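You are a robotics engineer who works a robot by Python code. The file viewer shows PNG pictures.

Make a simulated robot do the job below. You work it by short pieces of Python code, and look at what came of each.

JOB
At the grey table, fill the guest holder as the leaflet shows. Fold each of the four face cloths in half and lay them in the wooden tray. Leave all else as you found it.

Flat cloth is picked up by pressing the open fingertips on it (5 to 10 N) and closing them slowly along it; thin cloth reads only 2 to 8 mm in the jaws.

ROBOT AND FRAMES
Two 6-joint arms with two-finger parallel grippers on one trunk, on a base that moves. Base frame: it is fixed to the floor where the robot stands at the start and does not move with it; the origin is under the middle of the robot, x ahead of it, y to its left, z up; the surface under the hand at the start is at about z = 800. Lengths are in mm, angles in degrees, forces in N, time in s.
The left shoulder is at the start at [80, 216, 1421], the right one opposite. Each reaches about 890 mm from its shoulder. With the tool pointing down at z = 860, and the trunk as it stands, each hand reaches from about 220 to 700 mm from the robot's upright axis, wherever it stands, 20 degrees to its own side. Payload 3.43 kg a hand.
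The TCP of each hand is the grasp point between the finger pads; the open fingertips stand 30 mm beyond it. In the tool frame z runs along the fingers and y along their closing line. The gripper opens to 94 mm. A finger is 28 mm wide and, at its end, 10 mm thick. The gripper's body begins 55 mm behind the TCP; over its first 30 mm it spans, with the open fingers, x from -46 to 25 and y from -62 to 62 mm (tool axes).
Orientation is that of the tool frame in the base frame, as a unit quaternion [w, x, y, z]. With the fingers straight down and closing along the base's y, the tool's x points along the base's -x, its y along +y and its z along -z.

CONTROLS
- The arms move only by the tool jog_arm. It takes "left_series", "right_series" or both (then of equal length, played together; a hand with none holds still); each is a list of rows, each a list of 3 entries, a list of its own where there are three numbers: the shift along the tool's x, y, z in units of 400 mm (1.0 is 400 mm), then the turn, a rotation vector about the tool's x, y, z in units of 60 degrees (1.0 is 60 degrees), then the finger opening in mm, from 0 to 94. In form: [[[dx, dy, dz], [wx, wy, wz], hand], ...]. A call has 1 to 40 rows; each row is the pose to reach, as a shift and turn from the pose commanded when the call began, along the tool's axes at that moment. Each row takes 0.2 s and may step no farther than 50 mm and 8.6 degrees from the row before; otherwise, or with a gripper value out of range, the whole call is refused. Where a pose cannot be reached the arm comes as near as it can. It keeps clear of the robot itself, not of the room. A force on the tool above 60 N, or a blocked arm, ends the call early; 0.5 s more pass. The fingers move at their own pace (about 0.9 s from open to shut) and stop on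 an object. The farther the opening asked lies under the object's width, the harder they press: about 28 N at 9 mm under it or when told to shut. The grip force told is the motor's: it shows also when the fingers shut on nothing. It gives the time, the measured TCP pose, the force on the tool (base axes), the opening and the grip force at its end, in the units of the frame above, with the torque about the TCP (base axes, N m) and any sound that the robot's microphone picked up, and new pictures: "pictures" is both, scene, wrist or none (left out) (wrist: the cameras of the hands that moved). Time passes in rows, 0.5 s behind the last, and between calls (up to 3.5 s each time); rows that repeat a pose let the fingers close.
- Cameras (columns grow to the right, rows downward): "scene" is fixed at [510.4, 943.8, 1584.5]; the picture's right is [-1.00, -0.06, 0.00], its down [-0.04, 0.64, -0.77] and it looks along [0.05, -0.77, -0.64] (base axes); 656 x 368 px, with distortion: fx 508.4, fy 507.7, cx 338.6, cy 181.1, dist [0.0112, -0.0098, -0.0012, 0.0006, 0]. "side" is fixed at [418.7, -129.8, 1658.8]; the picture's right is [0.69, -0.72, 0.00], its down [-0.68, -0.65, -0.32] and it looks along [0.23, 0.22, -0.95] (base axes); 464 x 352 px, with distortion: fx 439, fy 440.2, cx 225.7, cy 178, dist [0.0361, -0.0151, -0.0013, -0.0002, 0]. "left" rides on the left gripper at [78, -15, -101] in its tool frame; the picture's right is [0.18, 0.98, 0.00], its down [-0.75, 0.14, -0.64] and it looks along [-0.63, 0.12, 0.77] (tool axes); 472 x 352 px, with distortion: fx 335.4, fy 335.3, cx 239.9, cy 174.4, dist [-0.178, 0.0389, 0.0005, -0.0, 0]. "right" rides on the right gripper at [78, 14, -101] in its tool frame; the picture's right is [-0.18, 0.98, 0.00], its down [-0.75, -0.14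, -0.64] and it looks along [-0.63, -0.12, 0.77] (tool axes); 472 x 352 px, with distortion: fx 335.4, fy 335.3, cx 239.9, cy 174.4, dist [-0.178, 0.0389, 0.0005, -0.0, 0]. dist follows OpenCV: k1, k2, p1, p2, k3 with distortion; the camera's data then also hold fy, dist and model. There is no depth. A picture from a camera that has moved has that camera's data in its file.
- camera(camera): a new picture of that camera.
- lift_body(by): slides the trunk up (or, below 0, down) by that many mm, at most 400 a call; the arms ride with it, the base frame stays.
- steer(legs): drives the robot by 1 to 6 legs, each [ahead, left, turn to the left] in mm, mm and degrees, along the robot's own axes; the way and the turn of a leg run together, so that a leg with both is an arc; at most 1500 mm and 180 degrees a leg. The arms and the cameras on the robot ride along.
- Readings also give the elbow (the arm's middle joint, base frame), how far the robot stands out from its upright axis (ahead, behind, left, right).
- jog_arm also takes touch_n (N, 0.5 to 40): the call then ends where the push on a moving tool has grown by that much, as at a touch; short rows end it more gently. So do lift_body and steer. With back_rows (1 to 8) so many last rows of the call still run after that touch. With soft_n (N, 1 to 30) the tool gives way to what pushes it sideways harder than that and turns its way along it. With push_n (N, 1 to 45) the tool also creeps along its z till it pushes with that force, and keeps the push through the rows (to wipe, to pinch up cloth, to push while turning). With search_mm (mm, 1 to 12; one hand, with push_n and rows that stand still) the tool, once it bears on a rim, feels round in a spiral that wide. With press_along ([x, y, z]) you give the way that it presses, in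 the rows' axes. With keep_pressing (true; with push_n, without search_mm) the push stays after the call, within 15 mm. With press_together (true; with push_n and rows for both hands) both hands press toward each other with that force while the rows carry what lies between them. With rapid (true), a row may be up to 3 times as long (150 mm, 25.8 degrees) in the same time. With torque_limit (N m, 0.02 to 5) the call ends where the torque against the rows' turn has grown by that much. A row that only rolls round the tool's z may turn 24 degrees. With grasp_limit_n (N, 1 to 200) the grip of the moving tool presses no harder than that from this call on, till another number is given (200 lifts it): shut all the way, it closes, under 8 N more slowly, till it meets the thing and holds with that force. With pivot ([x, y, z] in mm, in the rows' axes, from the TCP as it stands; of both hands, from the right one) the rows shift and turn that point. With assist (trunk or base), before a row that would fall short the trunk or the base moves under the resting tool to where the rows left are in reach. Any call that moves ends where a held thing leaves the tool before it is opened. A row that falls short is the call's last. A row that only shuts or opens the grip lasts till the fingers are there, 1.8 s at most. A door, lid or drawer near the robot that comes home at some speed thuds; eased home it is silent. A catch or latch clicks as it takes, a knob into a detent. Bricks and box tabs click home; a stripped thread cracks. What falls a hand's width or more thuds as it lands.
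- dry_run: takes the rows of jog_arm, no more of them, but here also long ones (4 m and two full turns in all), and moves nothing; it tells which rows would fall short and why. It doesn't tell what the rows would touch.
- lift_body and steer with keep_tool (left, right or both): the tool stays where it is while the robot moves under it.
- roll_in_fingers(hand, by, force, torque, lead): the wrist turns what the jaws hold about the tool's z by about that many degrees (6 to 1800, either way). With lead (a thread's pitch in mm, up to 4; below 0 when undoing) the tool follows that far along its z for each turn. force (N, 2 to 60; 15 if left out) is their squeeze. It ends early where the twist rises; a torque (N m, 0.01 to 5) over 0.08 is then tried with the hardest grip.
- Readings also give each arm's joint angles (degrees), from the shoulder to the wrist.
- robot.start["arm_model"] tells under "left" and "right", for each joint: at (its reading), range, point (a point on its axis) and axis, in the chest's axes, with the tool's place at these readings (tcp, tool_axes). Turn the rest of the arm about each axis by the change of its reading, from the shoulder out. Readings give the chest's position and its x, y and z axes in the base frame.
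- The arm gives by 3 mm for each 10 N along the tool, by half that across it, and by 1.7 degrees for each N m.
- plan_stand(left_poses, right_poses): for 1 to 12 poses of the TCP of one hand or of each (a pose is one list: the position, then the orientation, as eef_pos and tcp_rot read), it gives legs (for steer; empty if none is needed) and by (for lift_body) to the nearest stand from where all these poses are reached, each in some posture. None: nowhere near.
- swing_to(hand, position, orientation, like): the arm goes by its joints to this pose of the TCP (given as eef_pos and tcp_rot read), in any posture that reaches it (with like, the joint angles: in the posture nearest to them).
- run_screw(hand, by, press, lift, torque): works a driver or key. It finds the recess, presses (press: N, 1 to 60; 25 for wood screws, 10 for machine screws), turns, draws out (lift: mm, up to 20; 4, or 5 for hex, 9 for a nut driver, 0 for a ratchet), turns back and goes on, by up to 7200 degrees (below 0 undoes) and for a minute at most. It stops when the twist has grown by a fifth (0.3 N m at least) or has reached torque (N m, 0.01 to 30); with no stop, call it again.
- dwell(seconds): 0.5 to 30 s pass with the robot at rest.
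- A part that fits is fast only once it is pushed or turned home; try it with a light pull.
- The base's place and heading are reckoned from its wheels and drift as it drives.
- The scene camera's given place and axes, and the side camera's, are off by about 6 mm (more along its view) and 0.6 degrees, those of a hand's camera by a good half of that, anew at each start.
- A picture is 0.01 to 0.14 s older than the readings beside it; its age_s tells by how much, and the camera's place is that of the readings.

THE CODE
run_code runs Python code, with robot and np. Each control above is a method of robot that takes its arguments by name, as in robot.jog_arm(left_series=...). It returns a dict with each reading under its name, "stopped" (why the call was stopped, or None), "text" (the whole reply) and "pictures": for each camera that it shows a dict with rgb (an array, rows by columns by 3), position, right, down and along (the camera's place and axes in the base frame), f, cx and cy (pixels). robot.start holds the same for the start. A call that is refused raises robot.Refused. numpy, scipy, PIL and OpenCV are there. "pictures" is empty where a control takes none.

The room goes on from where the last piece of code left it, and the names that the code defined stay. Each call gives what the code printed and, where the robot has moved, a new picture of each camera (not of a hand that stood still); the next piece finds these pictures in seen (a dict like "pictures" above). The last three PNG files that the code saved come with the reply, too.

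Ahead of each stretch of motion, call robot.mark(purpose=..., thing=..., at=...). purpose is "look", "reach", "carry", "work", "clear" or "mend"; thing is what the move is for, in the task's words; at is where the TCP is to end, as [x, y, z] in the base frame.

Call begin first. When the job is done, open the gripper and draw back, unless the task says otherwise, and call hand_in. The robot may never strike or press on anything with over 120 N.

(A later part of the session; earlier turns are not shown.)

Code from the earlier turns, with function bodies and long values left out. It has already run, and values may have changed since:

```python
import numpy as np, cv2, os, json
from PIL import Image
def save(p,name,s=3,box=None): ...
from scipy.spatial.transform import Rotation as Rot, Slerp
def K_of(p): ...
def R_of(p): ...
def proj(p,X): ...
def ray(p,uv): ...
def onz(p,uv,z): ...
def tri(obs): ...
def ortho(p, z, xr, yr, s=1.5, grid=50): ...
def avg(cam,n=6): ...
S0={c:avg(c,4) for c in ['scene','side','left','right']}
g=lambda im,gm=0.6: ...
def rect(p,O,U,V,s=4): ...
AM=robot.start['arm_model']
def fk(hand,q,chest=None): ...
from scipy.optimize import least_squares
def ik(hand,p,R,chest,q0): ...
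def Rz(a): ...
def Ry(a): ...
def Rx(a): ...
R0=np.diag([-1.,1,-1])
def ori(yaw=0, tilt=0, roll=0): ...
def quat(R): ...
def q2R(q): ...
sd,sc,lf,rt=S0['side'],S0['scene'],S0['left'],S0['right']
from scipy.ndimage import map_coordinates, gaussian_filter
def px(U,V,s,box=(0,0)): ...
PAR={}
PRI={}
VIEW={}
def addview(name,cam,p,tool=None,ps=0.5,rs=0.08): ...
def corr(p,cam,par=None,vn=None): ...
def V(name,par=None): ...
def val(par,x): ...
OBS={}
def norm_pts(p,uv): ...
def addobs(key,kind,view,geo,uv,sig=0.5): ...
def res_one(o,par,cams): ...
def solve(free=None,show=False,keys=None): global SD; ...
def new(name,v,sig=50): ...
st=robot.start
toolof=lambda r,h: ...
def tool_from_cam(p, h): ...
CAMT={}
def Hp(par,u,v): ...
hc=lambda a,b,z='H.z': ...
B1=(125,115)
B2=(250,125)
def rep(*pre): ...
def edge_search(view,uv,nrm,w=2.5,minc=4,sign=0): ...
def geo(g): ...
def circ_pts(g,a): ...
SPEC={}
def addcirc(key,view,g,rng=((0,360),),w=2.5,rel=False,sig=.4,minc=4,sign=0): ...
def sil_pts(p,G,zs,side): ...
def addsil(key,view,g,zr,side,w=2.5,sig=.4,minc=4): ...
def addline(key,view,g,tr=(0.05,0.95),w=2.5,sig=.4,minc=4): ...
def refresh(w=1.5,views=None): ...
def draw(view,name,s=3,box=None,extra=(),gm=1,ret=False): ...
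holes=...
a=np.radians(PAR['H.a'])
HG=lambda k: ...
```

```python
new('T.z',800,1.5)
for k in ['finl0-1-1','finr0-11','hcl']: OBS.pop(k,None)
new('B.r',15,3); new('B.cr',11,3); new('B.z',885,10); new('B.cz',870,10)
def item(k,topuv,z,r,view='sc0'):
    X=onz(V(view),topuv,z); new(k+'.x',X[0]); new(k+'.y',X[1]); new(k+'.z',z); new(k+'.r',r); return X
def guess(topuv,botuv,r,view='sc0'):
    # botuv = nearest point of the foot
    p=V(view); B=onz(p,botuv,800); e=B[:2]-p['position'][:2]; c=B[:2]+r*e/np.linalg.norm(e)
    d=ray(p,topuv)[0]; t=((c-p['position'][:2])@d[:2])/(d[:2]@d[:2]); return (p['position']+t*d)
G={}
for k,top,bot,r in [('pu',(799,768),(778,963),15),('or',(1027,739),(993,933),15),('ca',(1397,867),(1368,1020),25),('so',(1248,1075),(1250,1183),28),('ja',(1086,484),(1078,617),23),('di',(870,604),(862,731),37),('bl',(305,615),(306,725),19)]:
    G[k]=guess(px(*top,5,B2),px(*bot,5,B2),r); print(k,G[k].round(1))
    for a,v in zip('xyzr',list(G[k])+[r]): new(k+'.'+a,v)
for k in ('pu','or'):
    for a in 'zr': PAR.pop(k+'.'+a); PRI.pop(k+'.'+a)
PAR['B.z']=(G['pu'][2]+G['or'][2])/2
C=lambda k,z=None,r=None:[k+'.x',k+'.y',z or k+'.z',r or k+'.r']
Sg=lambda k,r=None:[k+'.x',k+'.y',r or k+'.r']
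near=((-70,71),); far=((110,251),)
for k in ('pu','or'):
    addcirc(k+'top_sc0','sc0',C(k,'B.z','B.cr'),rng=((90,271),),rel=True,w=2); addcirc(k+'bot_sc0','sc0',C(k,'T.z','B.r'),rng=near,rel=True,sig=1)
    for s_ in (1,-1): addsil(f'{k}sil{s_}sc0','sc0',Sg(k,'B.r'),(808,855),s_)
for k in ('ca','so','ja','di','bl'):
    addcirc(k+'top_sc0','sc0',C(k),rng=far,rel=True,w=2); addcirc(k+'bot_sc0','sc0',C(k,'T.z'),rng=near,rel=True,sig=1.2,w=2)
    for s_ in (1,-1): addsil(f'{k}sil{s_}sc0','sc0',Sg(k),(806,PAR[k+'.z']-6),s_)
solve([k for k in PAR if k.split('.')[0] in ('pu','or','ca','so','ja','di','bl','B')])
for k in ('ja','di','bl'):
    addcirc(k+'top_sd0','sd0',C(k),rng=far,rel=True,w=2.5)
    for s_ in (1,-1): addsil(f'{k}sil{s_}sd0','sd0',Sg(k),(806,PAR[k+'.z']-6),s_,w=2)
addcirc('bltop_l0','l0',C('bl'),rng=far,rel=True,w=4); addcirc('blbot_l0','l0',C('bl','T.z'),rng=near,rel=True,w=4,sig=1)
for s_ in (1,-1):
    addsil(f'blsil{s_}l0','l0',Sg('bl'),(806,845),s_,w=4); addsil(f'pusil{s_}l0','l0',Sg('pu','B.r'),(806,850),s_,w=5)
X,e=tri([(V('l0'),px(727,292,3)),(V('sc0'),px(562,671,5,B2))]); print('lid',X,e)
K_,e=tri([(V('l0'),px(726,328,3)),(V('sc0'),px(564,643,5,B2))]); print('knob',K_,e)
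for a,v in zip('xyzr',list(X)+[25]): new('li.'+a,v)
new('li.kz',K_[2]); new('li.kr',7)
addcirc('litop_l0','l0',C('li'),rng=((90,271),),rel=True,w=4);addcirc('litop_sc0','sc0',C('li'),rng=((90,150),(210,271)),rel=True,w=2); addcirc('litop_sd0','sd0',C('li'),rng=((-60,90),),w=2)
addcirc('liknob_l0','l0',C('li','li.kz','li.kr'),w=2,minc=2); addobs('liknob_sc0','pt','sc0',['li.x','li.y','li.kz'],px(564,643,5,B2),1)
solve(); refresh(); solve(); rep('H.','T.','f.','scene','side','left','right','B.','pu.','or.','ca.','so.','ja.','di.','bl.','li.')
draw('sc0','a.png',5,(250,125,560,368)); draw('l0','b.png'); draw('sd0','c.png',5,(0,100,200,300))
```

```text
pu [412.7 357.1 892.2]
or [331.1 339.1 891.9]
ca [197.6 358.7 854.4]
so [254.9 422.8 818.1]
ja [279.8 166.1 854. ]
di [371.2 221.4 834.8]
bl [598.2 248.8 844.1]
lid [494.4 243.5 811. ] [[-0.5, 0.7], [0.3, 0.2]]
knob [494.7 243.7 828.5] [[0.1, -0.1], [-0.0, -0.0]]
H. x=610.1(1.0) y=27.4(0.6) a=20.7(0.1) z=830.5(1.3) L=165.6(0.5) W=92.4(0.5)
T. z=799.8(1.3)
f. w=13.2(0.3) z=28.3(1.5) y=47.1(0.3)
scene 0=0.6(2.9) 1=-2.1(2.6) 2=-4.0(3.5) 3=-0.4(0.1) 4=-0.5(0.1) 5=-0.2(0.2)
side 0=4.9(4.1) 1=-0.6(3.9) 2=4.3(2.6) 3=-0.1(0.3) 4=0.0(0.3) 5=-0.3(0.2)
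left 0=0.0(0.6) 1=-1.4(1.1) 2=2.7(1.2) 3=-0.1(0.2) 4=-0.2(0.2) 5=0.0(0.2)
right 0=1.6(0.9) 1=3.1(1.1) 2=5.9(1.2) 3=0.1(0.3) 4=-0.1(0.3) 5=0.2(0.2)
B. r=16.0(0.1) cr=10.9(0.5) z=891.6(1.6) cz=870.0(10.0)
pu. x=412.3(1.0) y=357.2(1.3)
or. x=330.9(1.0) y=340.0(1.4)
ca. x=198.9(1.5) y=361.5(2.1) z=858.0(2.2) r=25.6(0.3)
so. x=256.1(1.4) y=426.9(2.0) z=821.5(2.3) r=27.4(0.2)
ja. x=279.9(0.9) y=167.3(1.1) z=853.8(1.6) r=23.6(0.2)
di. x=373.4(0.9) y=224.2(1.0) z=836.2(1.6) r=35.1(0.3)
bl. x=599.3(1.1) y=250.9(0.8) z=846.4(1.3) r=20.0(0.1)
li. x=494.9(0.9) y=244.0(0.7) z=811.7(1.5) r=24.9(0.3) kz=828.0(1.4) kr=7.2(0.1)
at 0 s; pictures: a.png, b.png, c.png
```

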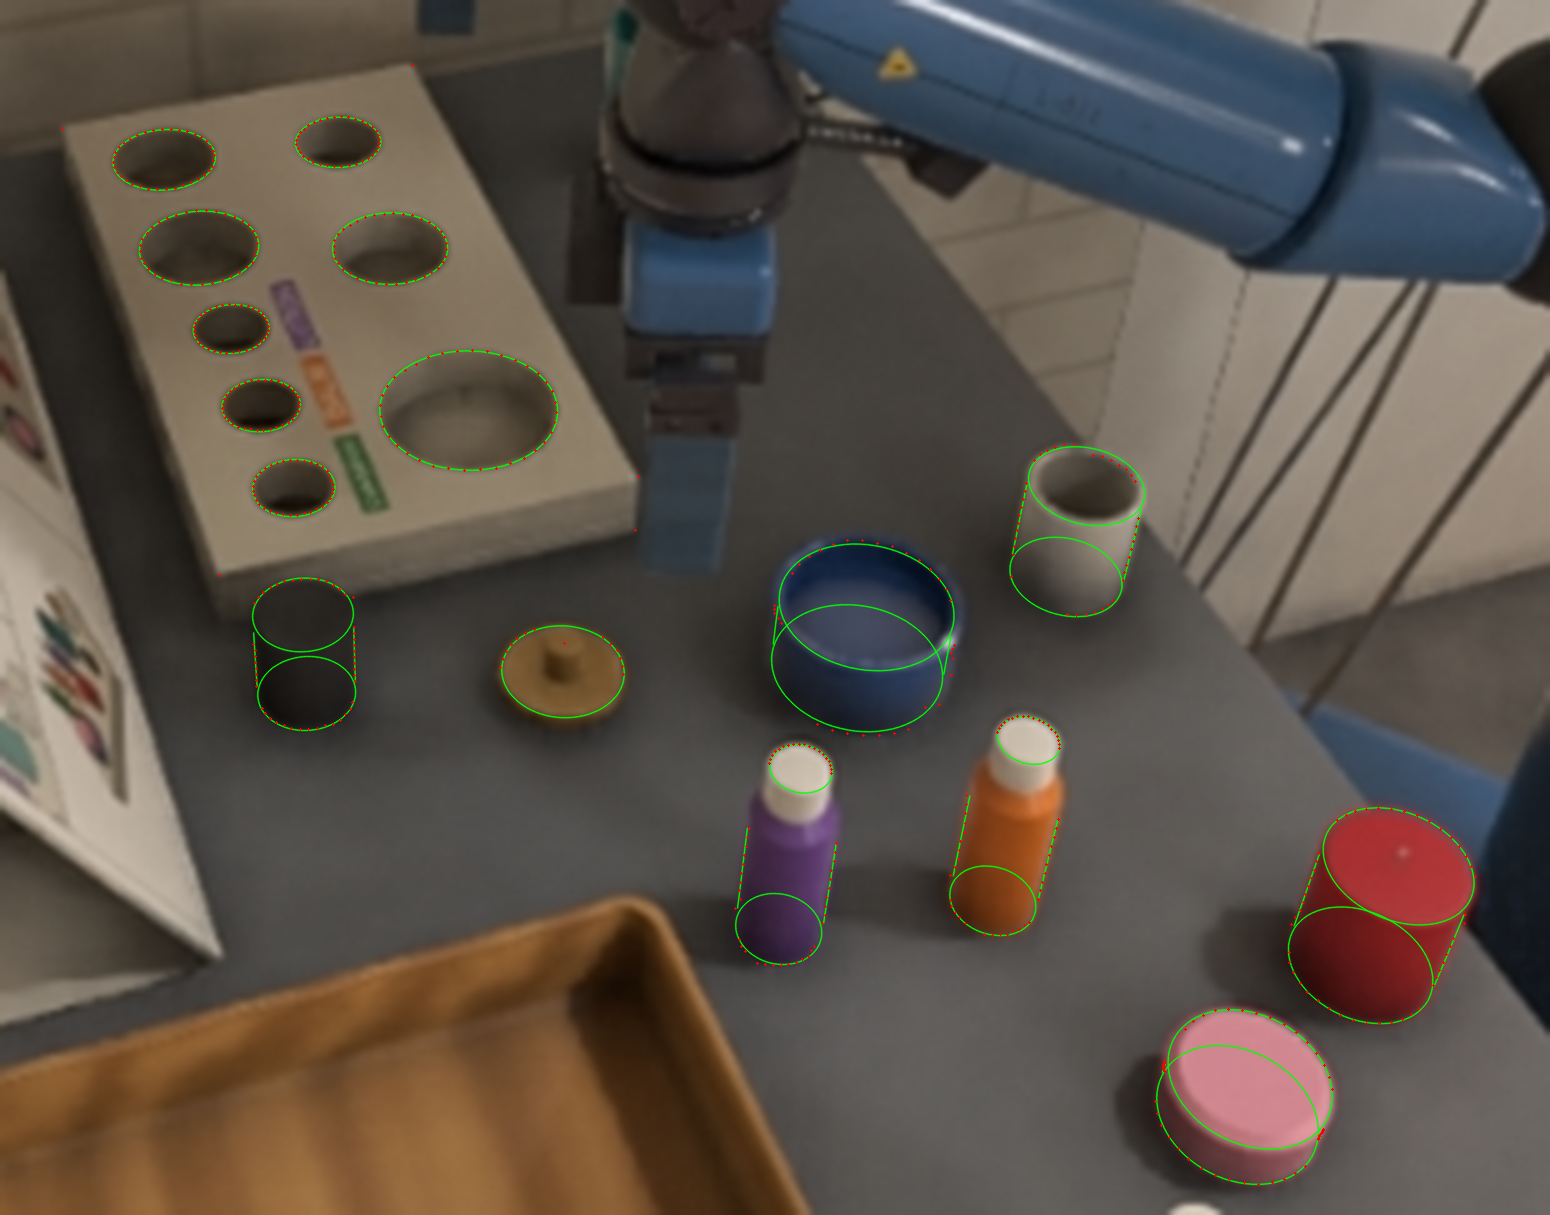

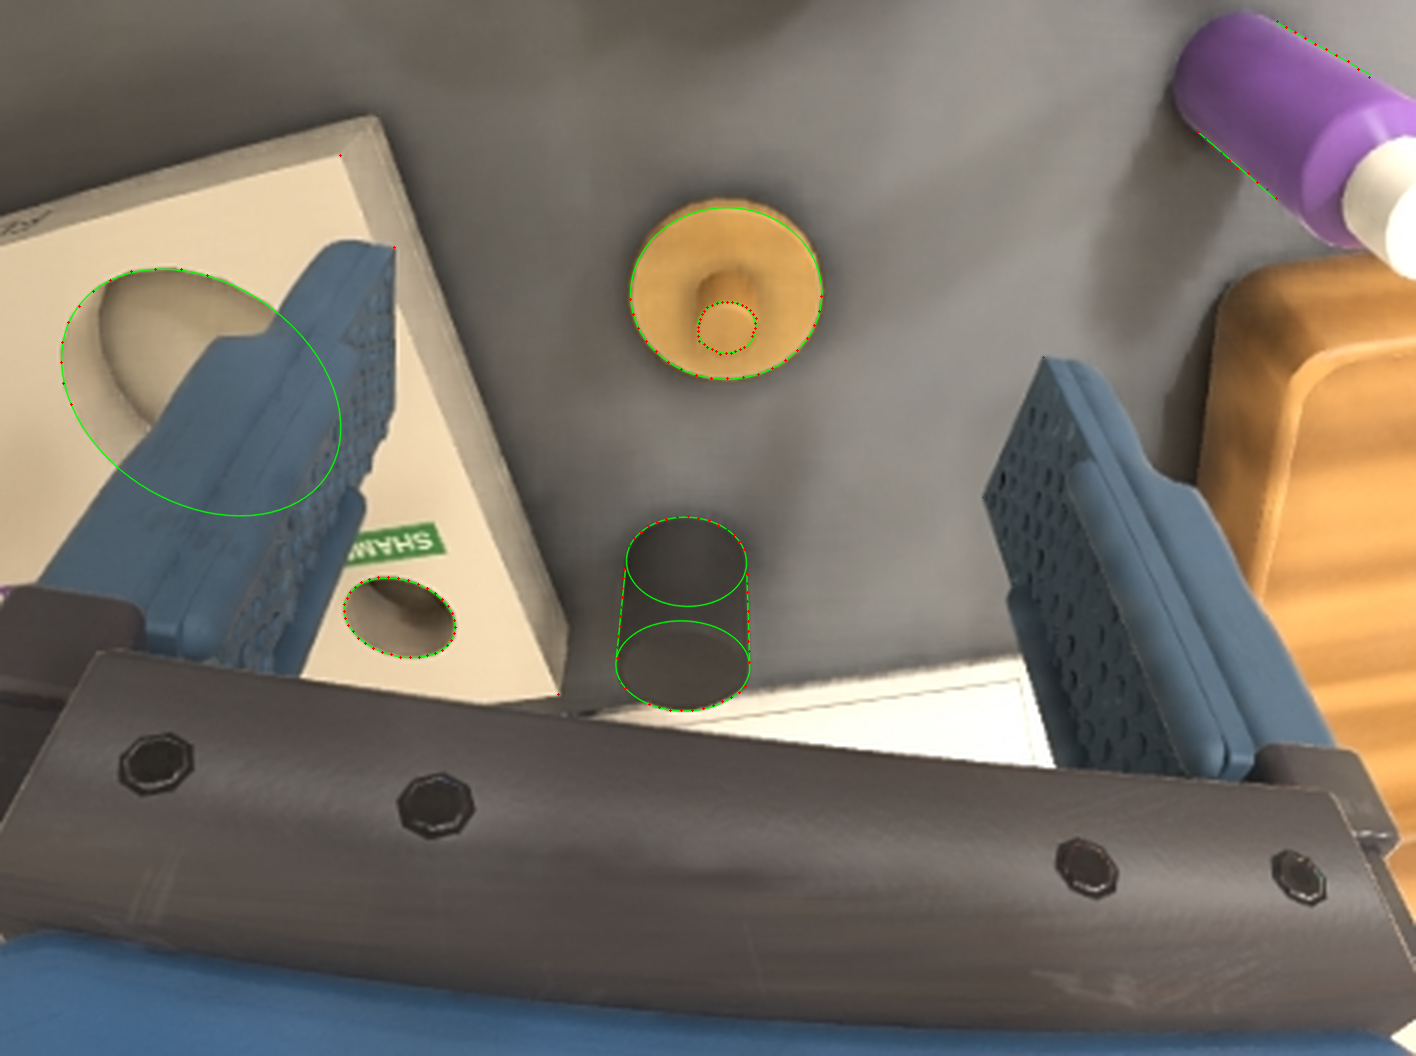

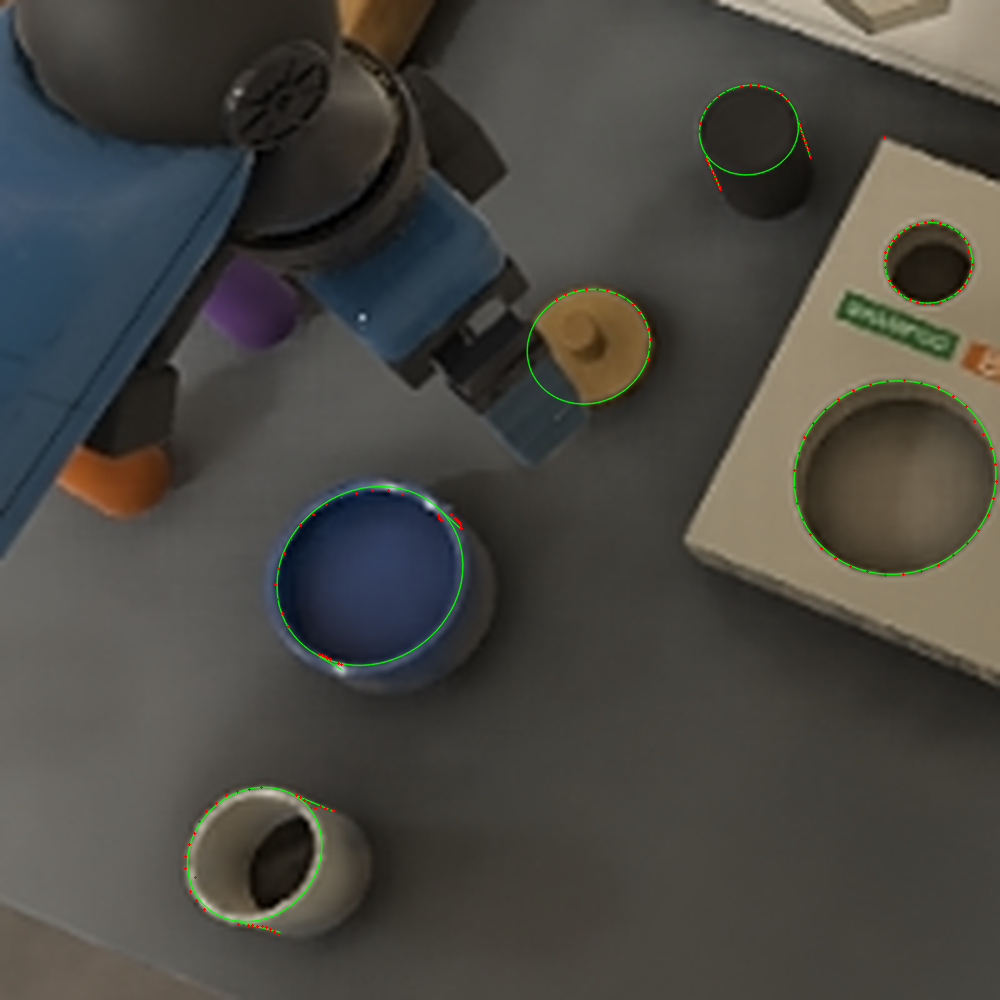

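```python
PAR['di.r']=38;PAR['di.z']=837
for k in [k for k in OBS if k.startswith('di')]: OBS.pop(k); SPEC.pop(k)
addcirc('ditop_sc0','sc0',C('di'),rng=far,rel=True,w=1.2); addcirc('ditop_sd0','sd0',C('di'),rng=far,rel=True,w=1.2)
for s_ in (1,-1): addsil(f'disil{s_}sc0','sc0',Sg('di'),(812,832),s_,w=1.2)
solve(); rep('di.')
def toH(X):
    a=np.radians(PAR['H.a']); d=np.array(X)[...,:2]-[PAR['H.x'],PAR['H.y']]; return np.stack([d@[np.cos(a),np.sin(a)],d@[-np.sin(a),np.cos(a)]],-1).round(1)
def frH(u,v,z): return np.array(Hp(PAR,u,v)+[z])
def hx(p,a,q,b):
    d1=ray(p,a)[0][:2]; d2=ray(q,b)[0][:2]; t=np.linalg.solve(np.c_[d1,-d2],q['position'][:2]-p['position'][:2]); return p['position'][:2]+t[0]*d1
for a_,b_ in [((175,10),(1385,52)),((262,255),(1200,287)),((328,440),(1075,455))]:
    X=hx(V('sc0'),px(*a_,2.5),V('sd0'),px(*b_,3)); print('wall corner',X,toH(X))
print('table far right corner',toH(onz(V('sd0'),px(1143,207,3),800)),toH(onz(V('sc0'),px(331,450,2.5),800)))
print('table right edge',toH(onz(V('r0'),[px(355,0,3),px(870,655,3)],800)))
print('table front edge',toH(onz(V('sd0'),[px(0,843,3),px(470,1048,3)],800)),toH(onz(V('sc0'),[px(1060,395,2.5),px(1470,915,2.5)],800)))
X,e=tri([(V('sc0'),px(650,902,5,B2)),(V('l0'),px(1305,368,3))]); print('tray corner',X,e,toH(X))
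print(toH(onz(V('sc0'),[px(490,890,2.5),px(1025,915,2.5)],X[2])))
Xg=onz(V('sc0'),px(1196,1230,5,B2),892); print('green',Xg)
HP={k:np.array(geo(HG(k))[:3]) for k in holes}; print({k:v.round(1) for k,v in HP.items()})
IT={k:np.array([PAR[k+'.x'],PAR[k+'.y']]) for k in ('pu','or','ca','so','ja','di','bl','li')}; IT['gr']=Xg[:2]
print({k:toH(v) for k,v in IT.items()})
print(robot.start['left_eef_pos'],robot.start['left_tcp_rot'])
ql=st['left_joint angles']
for dz in (0,-60,-120):
  ch=(np.array([0,0,1421.+dz]),np.eye(3)); print('trunk',dz)
  for nm,xy,z in [('pu',IT['pu'],865),('hp',HP['hp'],871),('ja',IT['ja'],862),('hj',HP['hj'],868),('hjlid',HP['hj'],895),('ca',IT['ca'],862),('so',IT['so'],842),('hb',HP['hb'],868),('ht',HP['ht'],890)]:
    az=np.degrees(np.arctan2(xy[1]-216,xy[0]-80)); s=''
    for tilt in (0,15,25):
        q,e=ik('left',np.r_[xy[:2],z],ori(az,tilt),ch,ql); s+=f' | {e:4.0f} el{q[3]:4.0f} wp{q[5]:5.0f}'
    print(nm,round(az),s)
```

```text
di. x=373.0(0.9) y=224.7(1.1) z=835.7(1.6) r=37.8(0.3)
wall corner [1116.31662632  -70.76185332] [ 438.6 -270.6]
wall corner [1109.51250971  -66.91028424] [ 433.6 -264.6]
wall corner [1105.24359732  -67.58745221] [ 429.3 -263.7]
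table far right corner [ 411.2 -187.7] [ 415.3 -179.8]
table right edge [[-176.1 -197.2]
 [  61.5 -193.2]]
table front edge [[-313.9  347.5]
 [-309.7   22.6]] [[-306.3  -46.2]
 [-317.8  578.1]]
tray corner [464.4 383.8 847. ] [[-0.7, -0.3], [1.1, -1.5]] [-10.6 385. ]
[[309.6 388.7]
 [-14.2 510.7]]
green [305.10023939 528.8511446  892.        ]
{'hg': array([612.5, 162.6, 830.3]), 'ho': array([632.1, 110.9, 830.3]), 'hp': array([651.5,  59.2, 830.3]), 'ht': array([6.737e+02, 1.000e-01, 8.303e+02]), 'hj': array([700. , -69.4, 830.3]), 'hd': array([539.7, 108.2, 830.3]), 'hr': array([582.3,  -4.4, 830.3]), 'hb': array([614.3, -88.9, 830.3])}
{'pu': array([-68.4, 379.1]), 'or': array([-150.9,  391.8]), 'ca': array([-266.9,  458.9]), 'so': array([-190.2,  499.9]), 'ja': array([-259.3,  248.5]), 'di': array([-152.3,  268.4]), 'bl': array([ 69.1, 213. ]), 'li': array([-31.1, 243.4]), 'gr': array([-108.4,  577. ])}
[453.6, 233.3, 949.8] [0.0, -0.001, 1.0, 0.0]
trunk 0
pu 23  |    0 el  98 wp  -99 |    0 el 105 wp  -83 |    0 el 108 wp  -70
hp -15  |    1 el  12 wp  -66 |    0 el  52 wp  -69 |    0 el  61 wp  -62
ja -13  |    0 el 119 wp  -95 |    0 el 123 wp  -75 |    0 el 123 wp  -60
hj -25  |   63 el  12 wp  -57 |   32 el  12 wp  -46 |   14 el  12 wp  -38
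hjlid -25  |   53 el  12 wp  -60 |   21 el  12 wp  -50 |    2 el  12 wp  -42
ca 51  |    0 el 121 wp  -94 |    0 el 124 wp  -74 |    0 el 124 wp  -58
so 50  |    0 el 107 wp  -94 |    0 el 112 wp  -76 |    0 el 113 wp  -62
hb -30  |   17 el  12 wp  -63 |    0 el  40 wp  -64 |    0 el  52 wp  -58
ht -20  |   20 el  12 wp  -65 |    0 el  37 wp  -65 |    0 el  51 wp  -60
trunk -60
pu 23  |    0 el 107 wp -109 |    0 el 115 wp  -94 |    0 el 118 wp  -81
hp -15  |    0 el  44 wp  -88 |    0 el  65 wp  -81 |    0 el  73 wp  -73
ja -13  |    0 el 130 wp -106 |    0 el 134 wp  -86 |    0 el 134 wp  -70
hj -25  |   42 el  12 wp  -65 |    9 el  12 wp  -55 |    0 el  35 wp  -56
hjlid -25  |   34 el  12 wp  -68 |    0 el  12 wp  -59 |    0 el  44 wp  -63
ca 51  |    0 el 131 wp -105 |    0 el 135 wp  -84 |    0 el 135 wp  -68
so 50  |    0 el 117 wp -105 |    0 el 123 wp  -87 |    0 el 125 wp  -73
hb -30  |    0 el  26 wp  -79 |    0 el  56 wp  -77 |    0 el  66 wp  -70
ht -20  |    1 el  12 wp  -74 |    0 el  54 wp  -78 |    0 el  64 wp  -72
trunk -120
pu 23  |   16 el 116 wp -115 |    0 el 123 wp -105 |    0 el 127 wp  -92
hp -15  |    0 el  57 wp  -99 |    0 el  74 wp  -91 |    0 el  82 wp  -83
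ja -13  |    8 el 139 wp -115 |    0 el 144 wp  -98 |    0 el 145 wp  -81
hj -25  |   26 el  12 wp  -73 |    0 el  34 wp  -73 |    0 el  51 wp  -70
hjlid -25  |   20 el  12 wp  -76 |    0 el  41 wp  -79 |    0 el  56 wp  -75
ca 51  |    6 el 141 wp -115 |    0 el 145 wp  -96 |    0 el 146 wp  -79
so 50  |    5 el 127 wp -115 |    0 el 133 wp  -99 |    0 el 135 wp  -84
hb -30  |    0 el  45 wp  -94 |    0 el  67 wp  -88 |    0 el  75 wp  -80
ht -20  |    0 el  40 wp  -93 |    0 el  64 wp  -89 |    0 el  73 wp  -82
at 0 s; pictures: none, as the robot has not moved
```

```python
LAST=dict(robot.start); OPEN=dict(left=94.,right=94.); LOG=[]
def pose(h): return np.array(LAST[h+'_eef_pos'],float),q2R(LAST[h+'_tcp_rot'])
def dense(p0,R0_,o0,wps,blend=40):
    # wps: (p,R,open) ; None keeps the last. Corners are rounded.
    Ps=[np.array(p0,float)];Rs=[R0_];Os=[o0];Bs=[0]
    for w in wps:
        w=list(w)+[None]*(4-len(w))
        Ps.append(Ps[-1] if w[0] is None else np.array(w[0],float)); Rs.append(Rs[-1] if w[1] is None else w[1]); Os.append(Os[-1] if w[2] is None else w[2]); Bs.append(blend if w[3] is None else w[3])
    n=len(Ps)-1; sl=Slerp(np.arange(n+1),Rot.from_matrix(np.array(Rs)))
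    L=[max(np.linalg.norm(Ps[i+1]-Ps[i]),np.degrees(Rot.from_matrix(Rs[i].T@Rs[i+1]).magnitude())*5.5,1e-3) for i in range(n)]
    at=lambda t:(np.array([np.interp(t,np.arange(n+1),np.array(Ps)[:,k]) for k in range(3)]),sl(min(max(t,0),n)),np.interp(t,np.arange(n+1),Os))
    b=[0]+[min(Bs[i],L[i-1]*(.5 if i>1 else .8),L[i]*(.5 if i<n-1 else .8)) for i in range(1,n)]+[0]
    out=[]
    for i in range(n):
        t0=i+b[i]/L[i]; t1=i+1-b[i+1]/L[i]
        for t in np.linspace(t0,t1,40): out.append(at(t))
        if i<n-1 and b[i+1]>0:
            A,B_,C_=at(t1),at(i+1),at(i+1+b[i+1]/L[i+1])
            ra=(B_[1].inv()*A[1]).as_rotvec(); rc=(B_[1].inv()*C_[1]).as_rotvec()
            for s in np.linspace(0,1,30)[1:-1]:
                w0,w1,w2=(1-s)**2,2*s*(1-s),s*s
                out.append((w0*A[0]+w1*B_[0]+w2*C_[0],B_[1]*Rot.from_rotvec(w0*ra+w2*rc),w0*A[2]+w1*B_[2]+w2*C_[2]))
    return out
def timed(D,v=44,w=7.8,n=None,ease=2.5):
    ds=[max(np.linalg.norm(D[i+1][0]-D[i][0])/v,np.degrees((D[i][1].inv()*D[i+1][1]).magnitude())/w)+1e-9 for i in range(len(D)-1)]
    S=np.r_[0,np.cumsum(ds)]; T=S[-1]
    def prof(N): k=np.arange(N)+.5; return np.minimum(1,np.minimum(k,N-k)/ease+.1)
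    N=1
    while prof(N).sum()<T: N+=1
    N=max(N,n or 0); s=np.cumsum(prof(N)); s=s/s[-1]*T; out=[]
    for x in s:
        i=min(max(np.searchsorted(S,x)-1,0),len(D)-2); f=np.clip((x-S[i])/(S[i+1]-S[i]),0,1)
        out.append((D[i][0]*(1-f)+D[i+1][0]*f,(D[i][1]*Rot.from_rotvec(f*(D[i][1].inv()*D[i+1][1]).as_rotvec())).as_matrix(),D[i][2]*(1-f)+D[i+1][2]*f))
    return out
def path(h,wps,start=None,blend=40,**kw):
    p0,R_=start[:2] if start else pose(h); o0=start[2] if start else OPEN[h]
    return timed(dense(p0,R_,o0,wps,blend),**kw)
def rows(h,seq):
    p0,R_=pose(h)
    return [[(R_.T@(p-p0)/400).tolist(),(np.degrees(Rot.from_matrix(R_.T@R).as_rotvec())/60).tolist(),float(np.clip(round(o,1),0,94))] for p,R,o in seq]
def brief(r,hs=('left','right')):
    print('t',r.get('t'),'stopped:',r['stopped'],'chest',r.get('chest position'),'base',r.get('robot x, y, heading'))
    for h in hs: print(' ',h,r[h+'_eef_pos'],r[h+'_tcp_rot'],'F',r[h+'_contact_force'],'T',r[h+'_torque'],'w',r[h+'_width'],'g',r[h+'_grip_force'],'q',r[h+'_joint angles'])
    ex=[l for l in r['text'].split('\n') if not l.startswith(('left_','right_','t:','trunk travel','robot x','stands out','chest'))]
    if ex: print('  ',ex)
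def dry(left=None,right=None):
    a={}
    if left: a['left_series']=rows('left',left)
    if right: a['right_series']=rows('right',right)
    return robot.dry_run(**a)['text']
def run(left=None,right=None,**kw):
    a={}; S=dict(left=left,right=right); hs=[h for h in S if S[h]]
    N=max(len(S[h]) for h in hs)
    for h in hs: S[h]=list(S[h])+[S[h][-1]]*(N-len(S[h])); a[h+'_series']=rows(h,S[h])
    r=robot.jog_arm(**a,**kw); LAST.update(r); LOG.append(r); brief(r,hs)
    for h in hs:
        OPEN[h]=S[h][-1][2]; p,R=pose(h)
        print('  err',h,(p-S[h][-1][0]).round(1),np.degrees(Rot.from_matrix(R@S[h][-1][1].T).as_rotvec()).round(2),'rows',N)
    return r
def mark(purpose,thing,at): robot.mark(purpose=purpose,thing=thing,at=[round(float(x),1) for x in at])
def snap(name,cam,n=3):
    p=avg(cam,n) if n>1 else robot.camera(camera=cam)['pictures'][cam]
    addview(name,cam,p,pose(cam) if cam in ('left','right') else None); return p
Rg=ori(12,20); Pg=np.r_[IT['pu'],865]
seq=path('left',[(Pg-85*Rg[:,2],Rg,56)])
print(len(seq),dry(left=seq))
mark('reach','purple lotion bottle',seq[-1][0]); r=run(left=seq)
```

```text
6 every row is in reach
t 1.6 stopped: None chest [0.0, -0.0, 1420.8] base [-2.1, 0.5, -0.2]
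  left [383.2, 352.0, 944.9] [0.173, -0.103, 0.979, 0.019] F [-1.2, -0.2, 0.1] T [0.21, -0.23, -0.13] w 55.9 g 0.1 q [27.4, -13.1, 0.0, 123.9, 5.2, -91.3, -14.3]
   ["left joints allow a turn about the tool's z of: [150.0, -180.0]"]
  err left [-0.8  0.2  0. ] [ 0.1  -0.03  0.03] rows 6
at 2 s; pictures: scene, left, side
```

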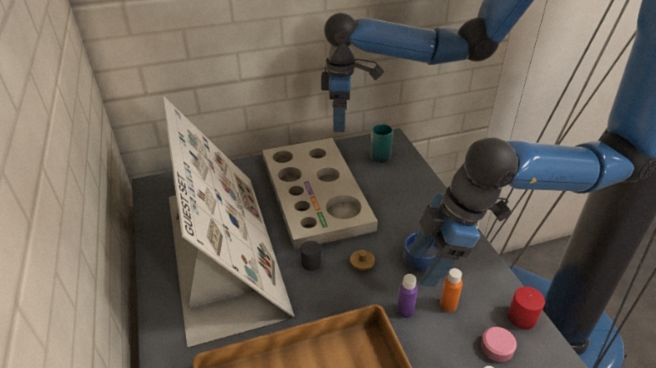

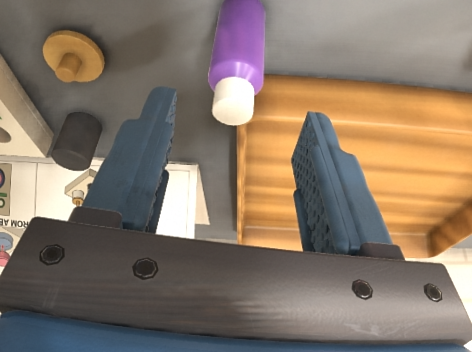

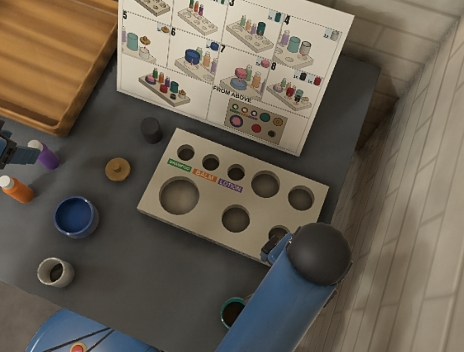

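```python
snap('l1','left'); snap('sc1','scene',8); snap('sd1','side',6)
for s_ in (1,-1):
    addsil(f'pusil{s_}l1','l1',Sg('pu','B.r'),(812,858),s_,w=3); addsil(f'blsil{s_}l1','l1',Sg('bl'),(806,842),s_,w=3)
    addsil(f'orsil{s_}sd1','sd1',Sg('or','B.r'),(806,858),s_,w=1.5)
addcirc('putop_l1','l1',C('pu','B.z','B.cr'),rng=((110,251),),rel=True,w=4)
addcirc('bltop_l1','l1',C('bl'),rng=((110,251),),rel=True,w=3); addcirc('blbot_l1','l1',C('bl','T.z'),rng=near,rel=True,w=3,sig=1)
addcirc('litop_l1','l1',C('li'),rng=((90,271),),rel=True,w=3); addcirc('liknob_l1','l1',C('li','li.kz','li.kr'),w=2,minc=2)
addcirc('ortop_sd1','sd1',C('or','B.z','B.cr'),w=1.5)
solve(); refresh(1.5,['l1']); solve(); rep('H.','T.','f.','left','B.','pu.','or.','bl.','li.')
draw('l1','a.png'); save(g(VIEW['sc1']['p']['rgb'],.7),'b.png',14,(355,112,410,172))
```

```text
H. x=609.9(1.0) y=27.3(0.6) a=20.7(0.1) z=831.2(1.2) L=165.3(0.4) W=92.4(0.4)
T. z=800.3(1.1)
f. w=13.2(0.3) z=28.4(1.4) y=47.2(0.3)
left 0=0.2(0.5) 1=-1.5(1.0) 2=2.4(1.1) 3=-0.1(0.2) 4=-0.2(0.1) 5=0.0(0.1)
B. r=16.0(0.1) cr=11.0(0.2) z=892.9(1.1) cz=870.0(10.0)
pu. x=412.5(0.9) y=357.1(0.6)
or. x=331.0(0.9) y=340.1(0.9)
bl. x=599.3(1.0) y=250.6(0.6) z=847.1(1.1) r=20.0(0.1)
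li. x=494.9(0.9) y=243.7(0.5) z=812.4(1.2) r=24.8(0.2) kz=828.8(1.2) kr=7.3(0.1)
at 2 s; pictures: a.png, b.png
```

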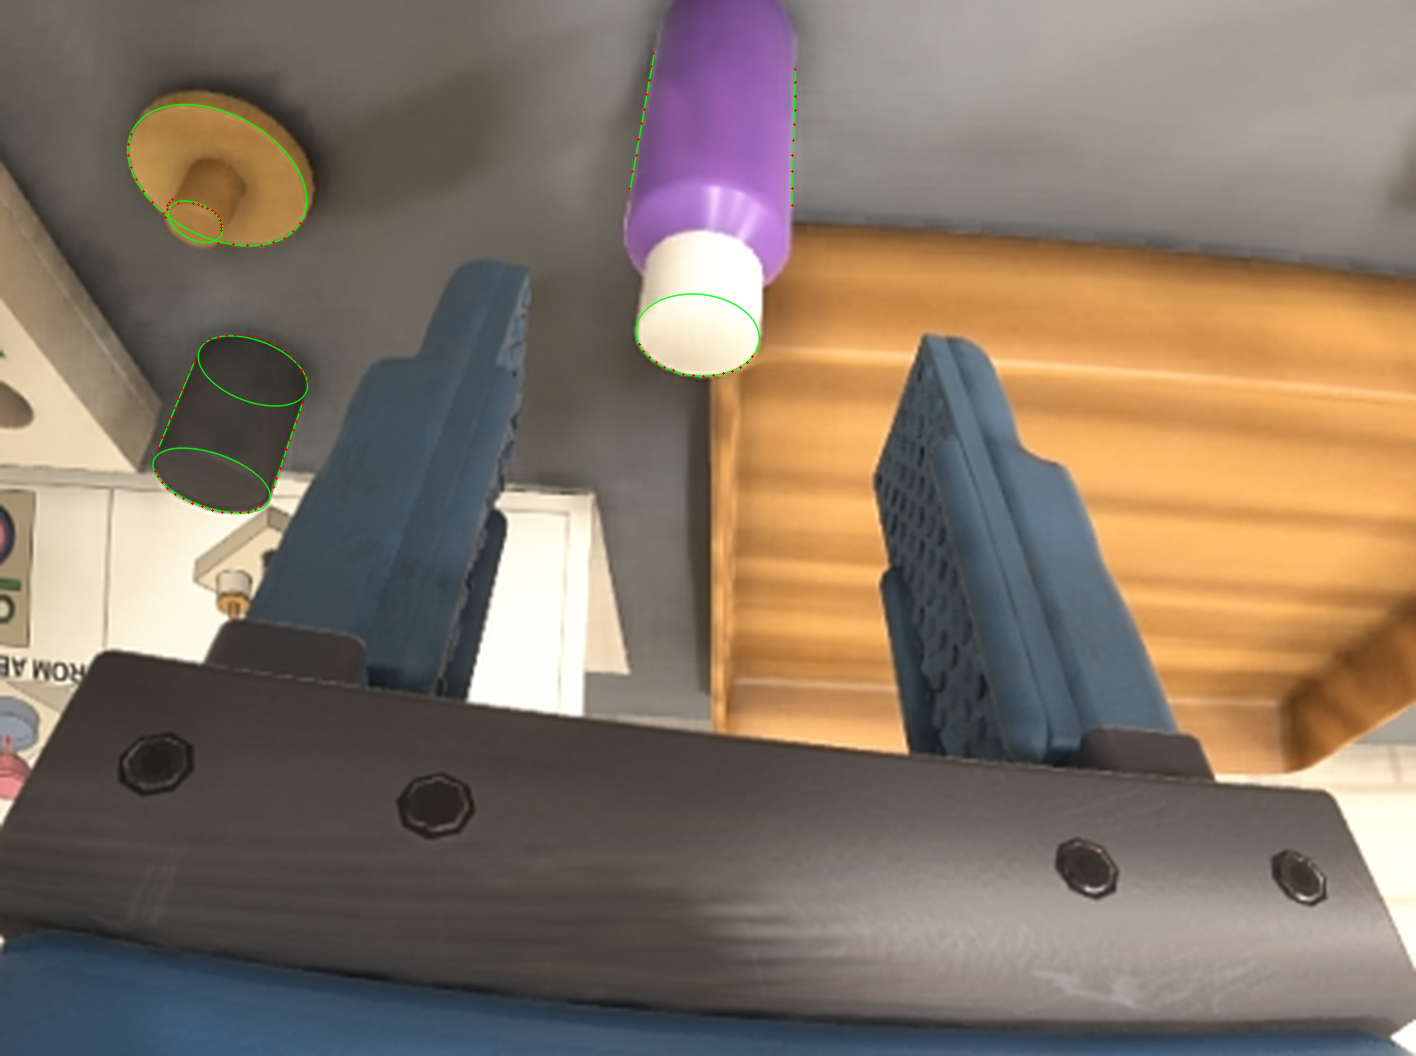

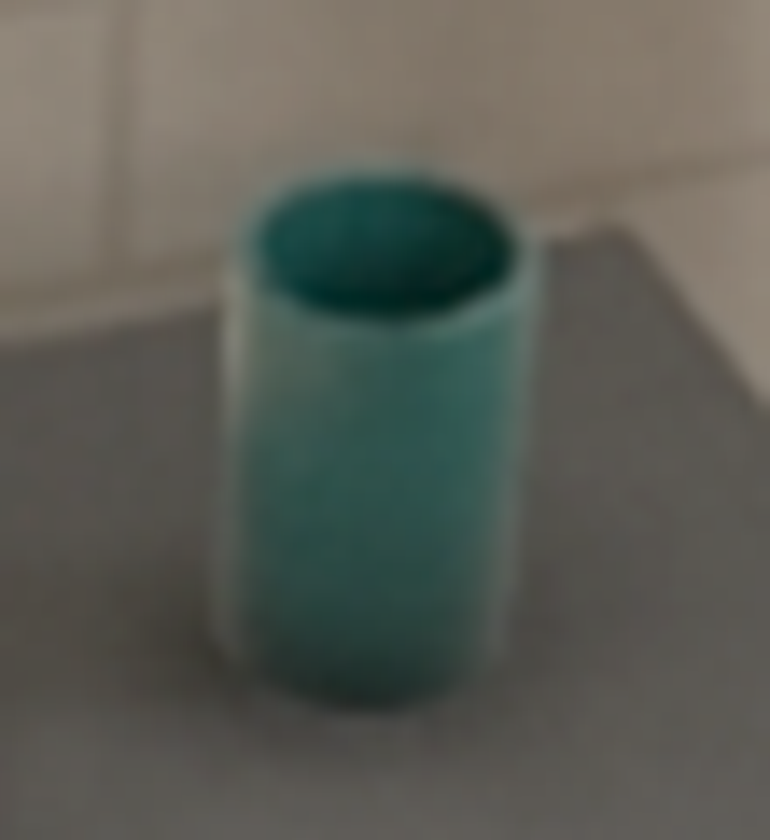

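```python
xy=lambda k:np.array([PAR[k+'.x'],PAR[k+'.y']])
Pg=np.r_[xy('pu'),865]
seq=path('left',[(Pg,Rg,46)],v=30); seq+=[(Pg,Rg,20)]
mark('reach','purple lotion bottle',Pg); r=run(left=seq)
```

```text
t 3.7 stopped: None chest [0.3, -0.0, 1420.8] base [-2.1, 0.5, -0.2]
  left [412.7, 356.5, 864.6] [0.172, -0.103, 0.98, 0.019] F [-0.8, -0.9, 0.6] T [0.13, -0.1, 0.18] w 31.0 g 27.7 q [25.5, -10.1, 0.0, 106.7, 4.5, -77.3, -13.7]
   ["left joints allow a turn about the tool's z of: [150.0, -180.0]"]
  err left [ 0.2 -0.6 -0.4] [0.08 0.1  0.02] rows 6
at 4 s; pictures: scene, left, side
```

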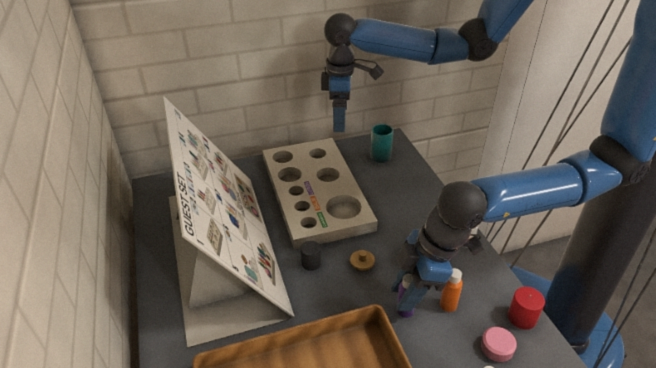

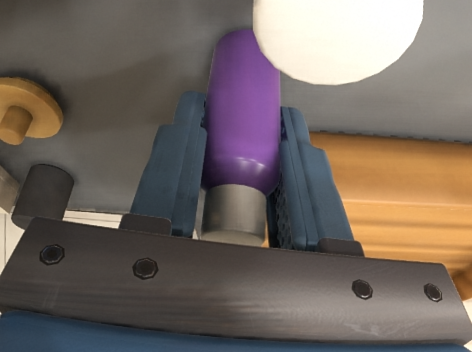

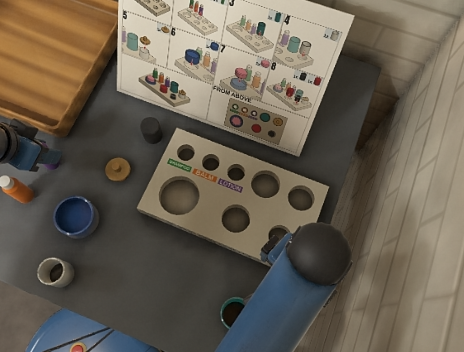

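```python
HELD={}
def sethold(h,base,r,H):
    p,R=pose(h); HELD[h]=dict(b=R.T@(np.array(base)-p),a=R.T@np.array([0,0,1.]),r=r,H=H)
def held_world(h,tool=None):
    p,R=tool or pose(h); o=HELD[h]; return p+R@o['b'],R@o['a']
def ring(c,a,r,ang=np.arange(0,361,5.)):
    e1=np.cross(a,[0.3,1,0.1]); e1/=np.linalg.norm(e1); e2=np.cross(a,e1); t=np.radians(ang)
    return c+r*(np.cos(t)[:,None]*e1+np.sin(t)[:,None]*e2)
def cyl_lines(p,b,a,r,H,r2=None):
    r2=r2 or r; e=p['position']-b; e=e-(e@a)*a; L=np.linalg.norm(e); e/=L; f=np.cross(a,e); out=[ring(b,a,r),ring(b+H*a,a,r2)]
    for s in (1,-1):
        d=e*r/L+s*f*np.sqrt(1-(r/L)**2); t=np.linspace(0,1,12)[:,None]; out.append(b+t*H*a+d*(r+(r2-r)*t))
    return out
def fit_held(view,h,zr,bottom=True,w=3,free_r=False,apply=False,arc=60,sides=(2,3),top=None):
    # refit the held cylinder (shift and lean) to its outline in a hand picture
    p=V(view); tool=VIEW[view]['tool']; b0,a0=held_world(h,tool); o=HELD[h]; r=o['r']; e1=np.cross(tool[1][:,1],a0); e1/=np.linalg.norm(e1); e2=np.cross(a0,e1)
    piv=(tool[0]-b0)@a0
    def mk(x):
        a=a0+np.radians(x[3])*e1+np.radians(x[4])*e2; a/=np.linalg.norm(a); return b0+piv*a0-piv*a+x[0]*e1+x[1]*e2+x[2]*a0,a
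    x=np.zeros(5)
    for ww in (w,1.5):
        b,a=mk(x); Ls=cyl_lines(p,b+zr[0]*a,a,r,zr[1]-zr[0]); S=[]
        for i in sides:
            uv=proj(p,Ls[i]); t=proj(p,Ls[i]+a)-uv; n=np.c_[t[:,1],-t[:,0]]; n/=np.linalg.norm(n,axis=1,keepdims=True); S+=list(edge_search(view,uv,n,ww))
        Bp=[]
        if bottom:
            X=ring(b,a,r); e=p['position']-b; e-=(e@a)*a; e/=np.linalg.norm(e); m=((X-b)@e/r)>np.cos(np.radians(arc))
            uv=proj(p,X[m]); n=uv-proj(p,b); n/=np.linalg.norm(n,axis=1,keepdims=True); Bp=edge_search(view,uv,n,ww)
        dS=ray(p,S) if len(S) else np.zeros((0,3)); dB=ray(p,Bp) if len(Bp) else np.zeros((0,3))
        def f(x):
            b,a=mk(x); c=np.cross(dS,a); c/=np.linalg.norm(c,axis=1,keepdims=True); r1=np.abs(c@(b-p['position']))-r
            t=((b-p['position'])@a)/(dB@a); r2=np.linalg.norm(p['position']+dB*t[:,None]-b,axis=1)-r
            return np.r_[r1/.2/2,r2/.6/2,x/[1.5,1.5,1,1,1]]
        x=least_squares(f,x,loss='soft_l1').x
    b,a=mk(x); print('held fit: shift(e1,e2,axis), lean',x.round(2),'foot',b.round(1),'axis',a.round(3),'e1',e1.round(2),'n',len(S),len(Bp))
    if apply: o['b']=tool[1].T@(b-tool[0]); o['a']=tool[1].T@a
    return cyl_lines(p,b,a,r,o['H'])
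def pose_for(h,foot,Rn):
    # tool pose near Rn that stands the held thing upright with its foot at 'foot'
    o=HELD[h]; a=Rn@o['a']; ax=np.cross(a,[0,0,1.]); R=Rot.from_rotvec(ax/ (np.linalg.norm(ax)+1e-12)*np.arcsin(min(1,np.linalg.norm(ax)))).as_matrix()@Rn
    return np.array(foot,float)-R@o['b'],R
sethold('left',np.r_[xy('pu'),PAR['T.z']],16,68)
snap('l2','left'); L=fit_held('l2','left',(6,32),sides=(2,3),bottom=False); draw('l2','a.png',extra=L)
hole=lambda k:np.array(geo(HG(k))[:3])
Ph,Rh=pose_for('left',hole('hp')+[0,0,12],ori(-25,20))
p,R=pose('left')
seq=path('left',[(p+[5,0,85],None),(Ph+[-12,12,45],Rh),(Ph,Rh)],blend=45)
print(len(seq),dry(left=seq)); print(np.array([s[0] for s in seq]).round(0).tolist())
```

```text
held fit: shift(e1,e2,axis), lean [ 0.58  0.09  0.   -0.13  0.61] foot [413.3 356.7 800.3] axis [-0.005  0.01   1.   ] e1 [ 0.98  0.21 -0.  ] n 20 0
13 every row is in reach
[[413.0, 356.0, 877.0], [415.0, 356.0, 907.0], [428.0, 343.0, 943.0], [454.0, 310.0, 950.0], [480.0, 276.0, 950.0], [506.0, 242.0, 951.0], [532.0, 208.0, 951.0], [558.0, 175.0, 951.0], [584.0, 141.0, 952.0], [610.0, 107.0, 952.0], [636.0, 75.0, 943.0], [647.0, 62.0, 919.0], [651.0, 58.0, 907.0]]
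at 4 s; pictures: scene, side, a.png
```

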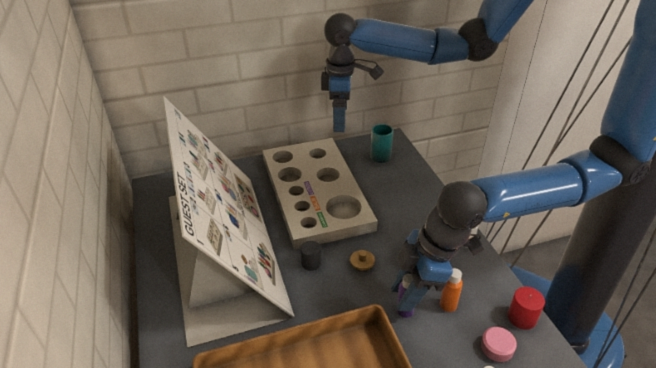

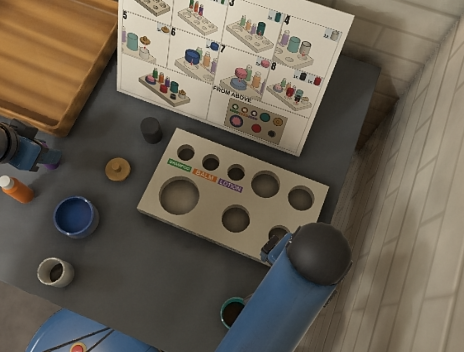

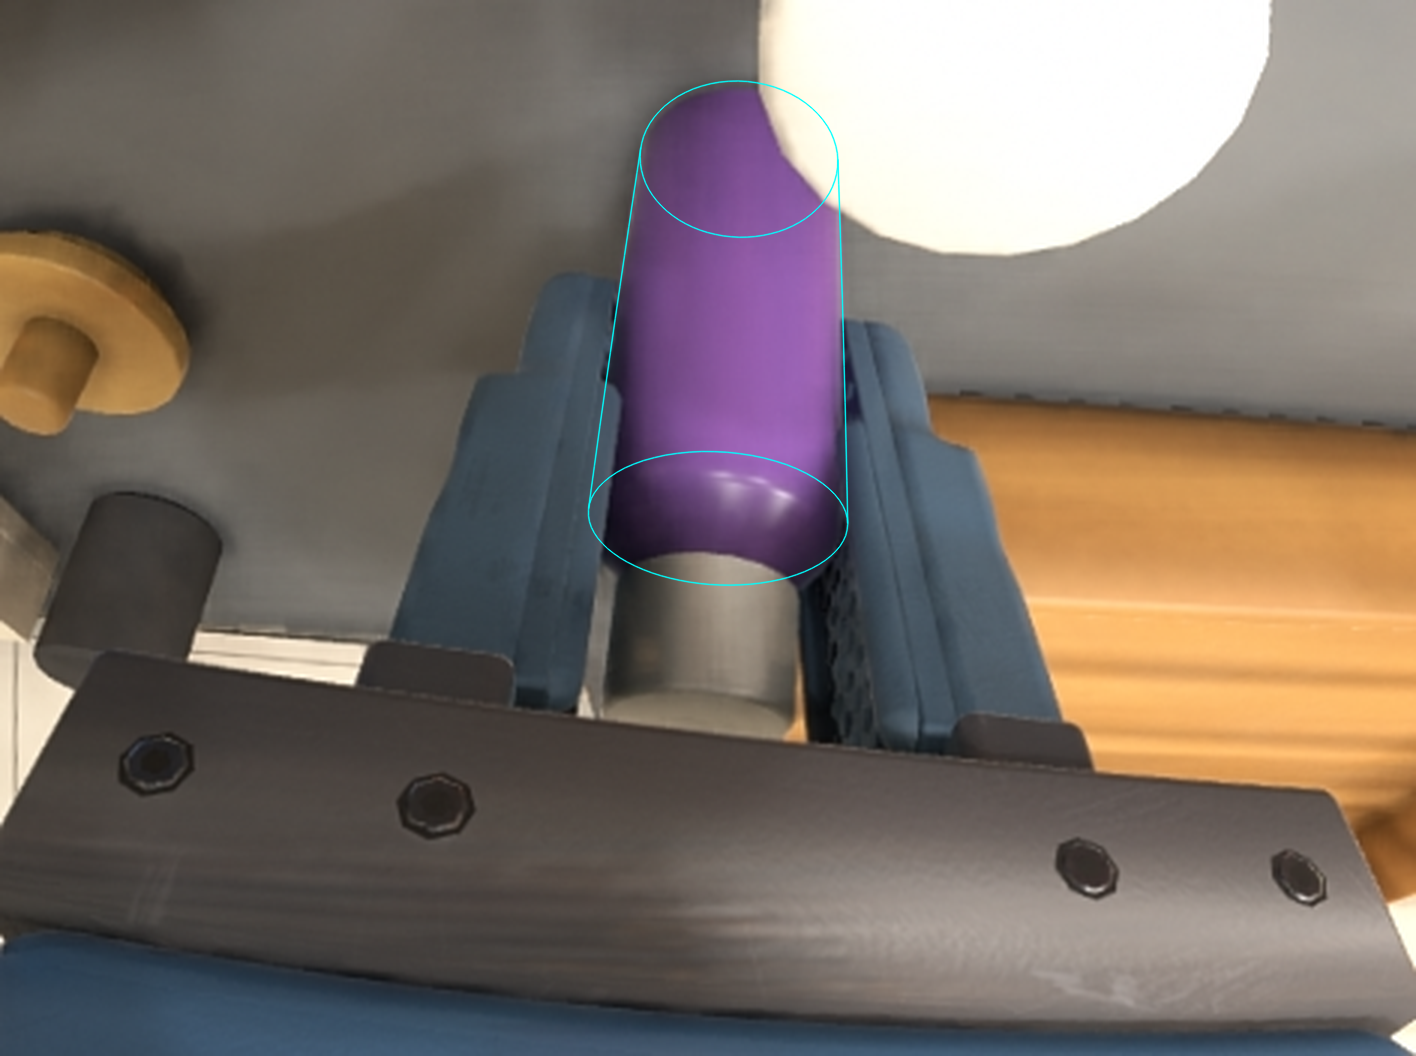

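```python
mark('carry','purple lotion bottle',Ph); r=run(left=seq)
snap('l3','left'); snap('sc3','scene',4); snap('sd3','side',4)
L=fit_held('l3','left',(6,32),bottom=False)
draw('l3','a.png',extra=L+[geo(HG(k)) for k in holes])
save(VIEW['l3']['p']['rgb'][::-1,::-1],'b.png',3)
```

```text
t 6.7 stopped: None chest [0.3, 0.2, 1420.9] base [-2.1, 0.5, -0.2]
  left [650.9, 58.0, 909.6] [0.17, 0.214, 0.961, -0.036] F [-2.6, -0.9, 1.5] T [0.1, -0.34, 0.21] w 30.8 g 28.1 q [-14.2, 28.1, 0.0, 65.6, 3.7, -74.0, -11.2]
   ["left joints allow a turn about the tool's z of: [160.0, -180.0]"]
  err left [ 0.2 -0.4  2.1] [ 0.05 -0.13 -0.07] rows 13
held fit: shift(e1,e2,axis), lean [ 1.13 -0.47  0.01 -1.67 -0.18] foot [653.8  57.2 845.4] axis [-0.03   0.009  1.   ] e1 [ 0.91 -0.42  0.  ] n 21 0
at 7 s; pictures: scene, left, side, a.png, b.png
```

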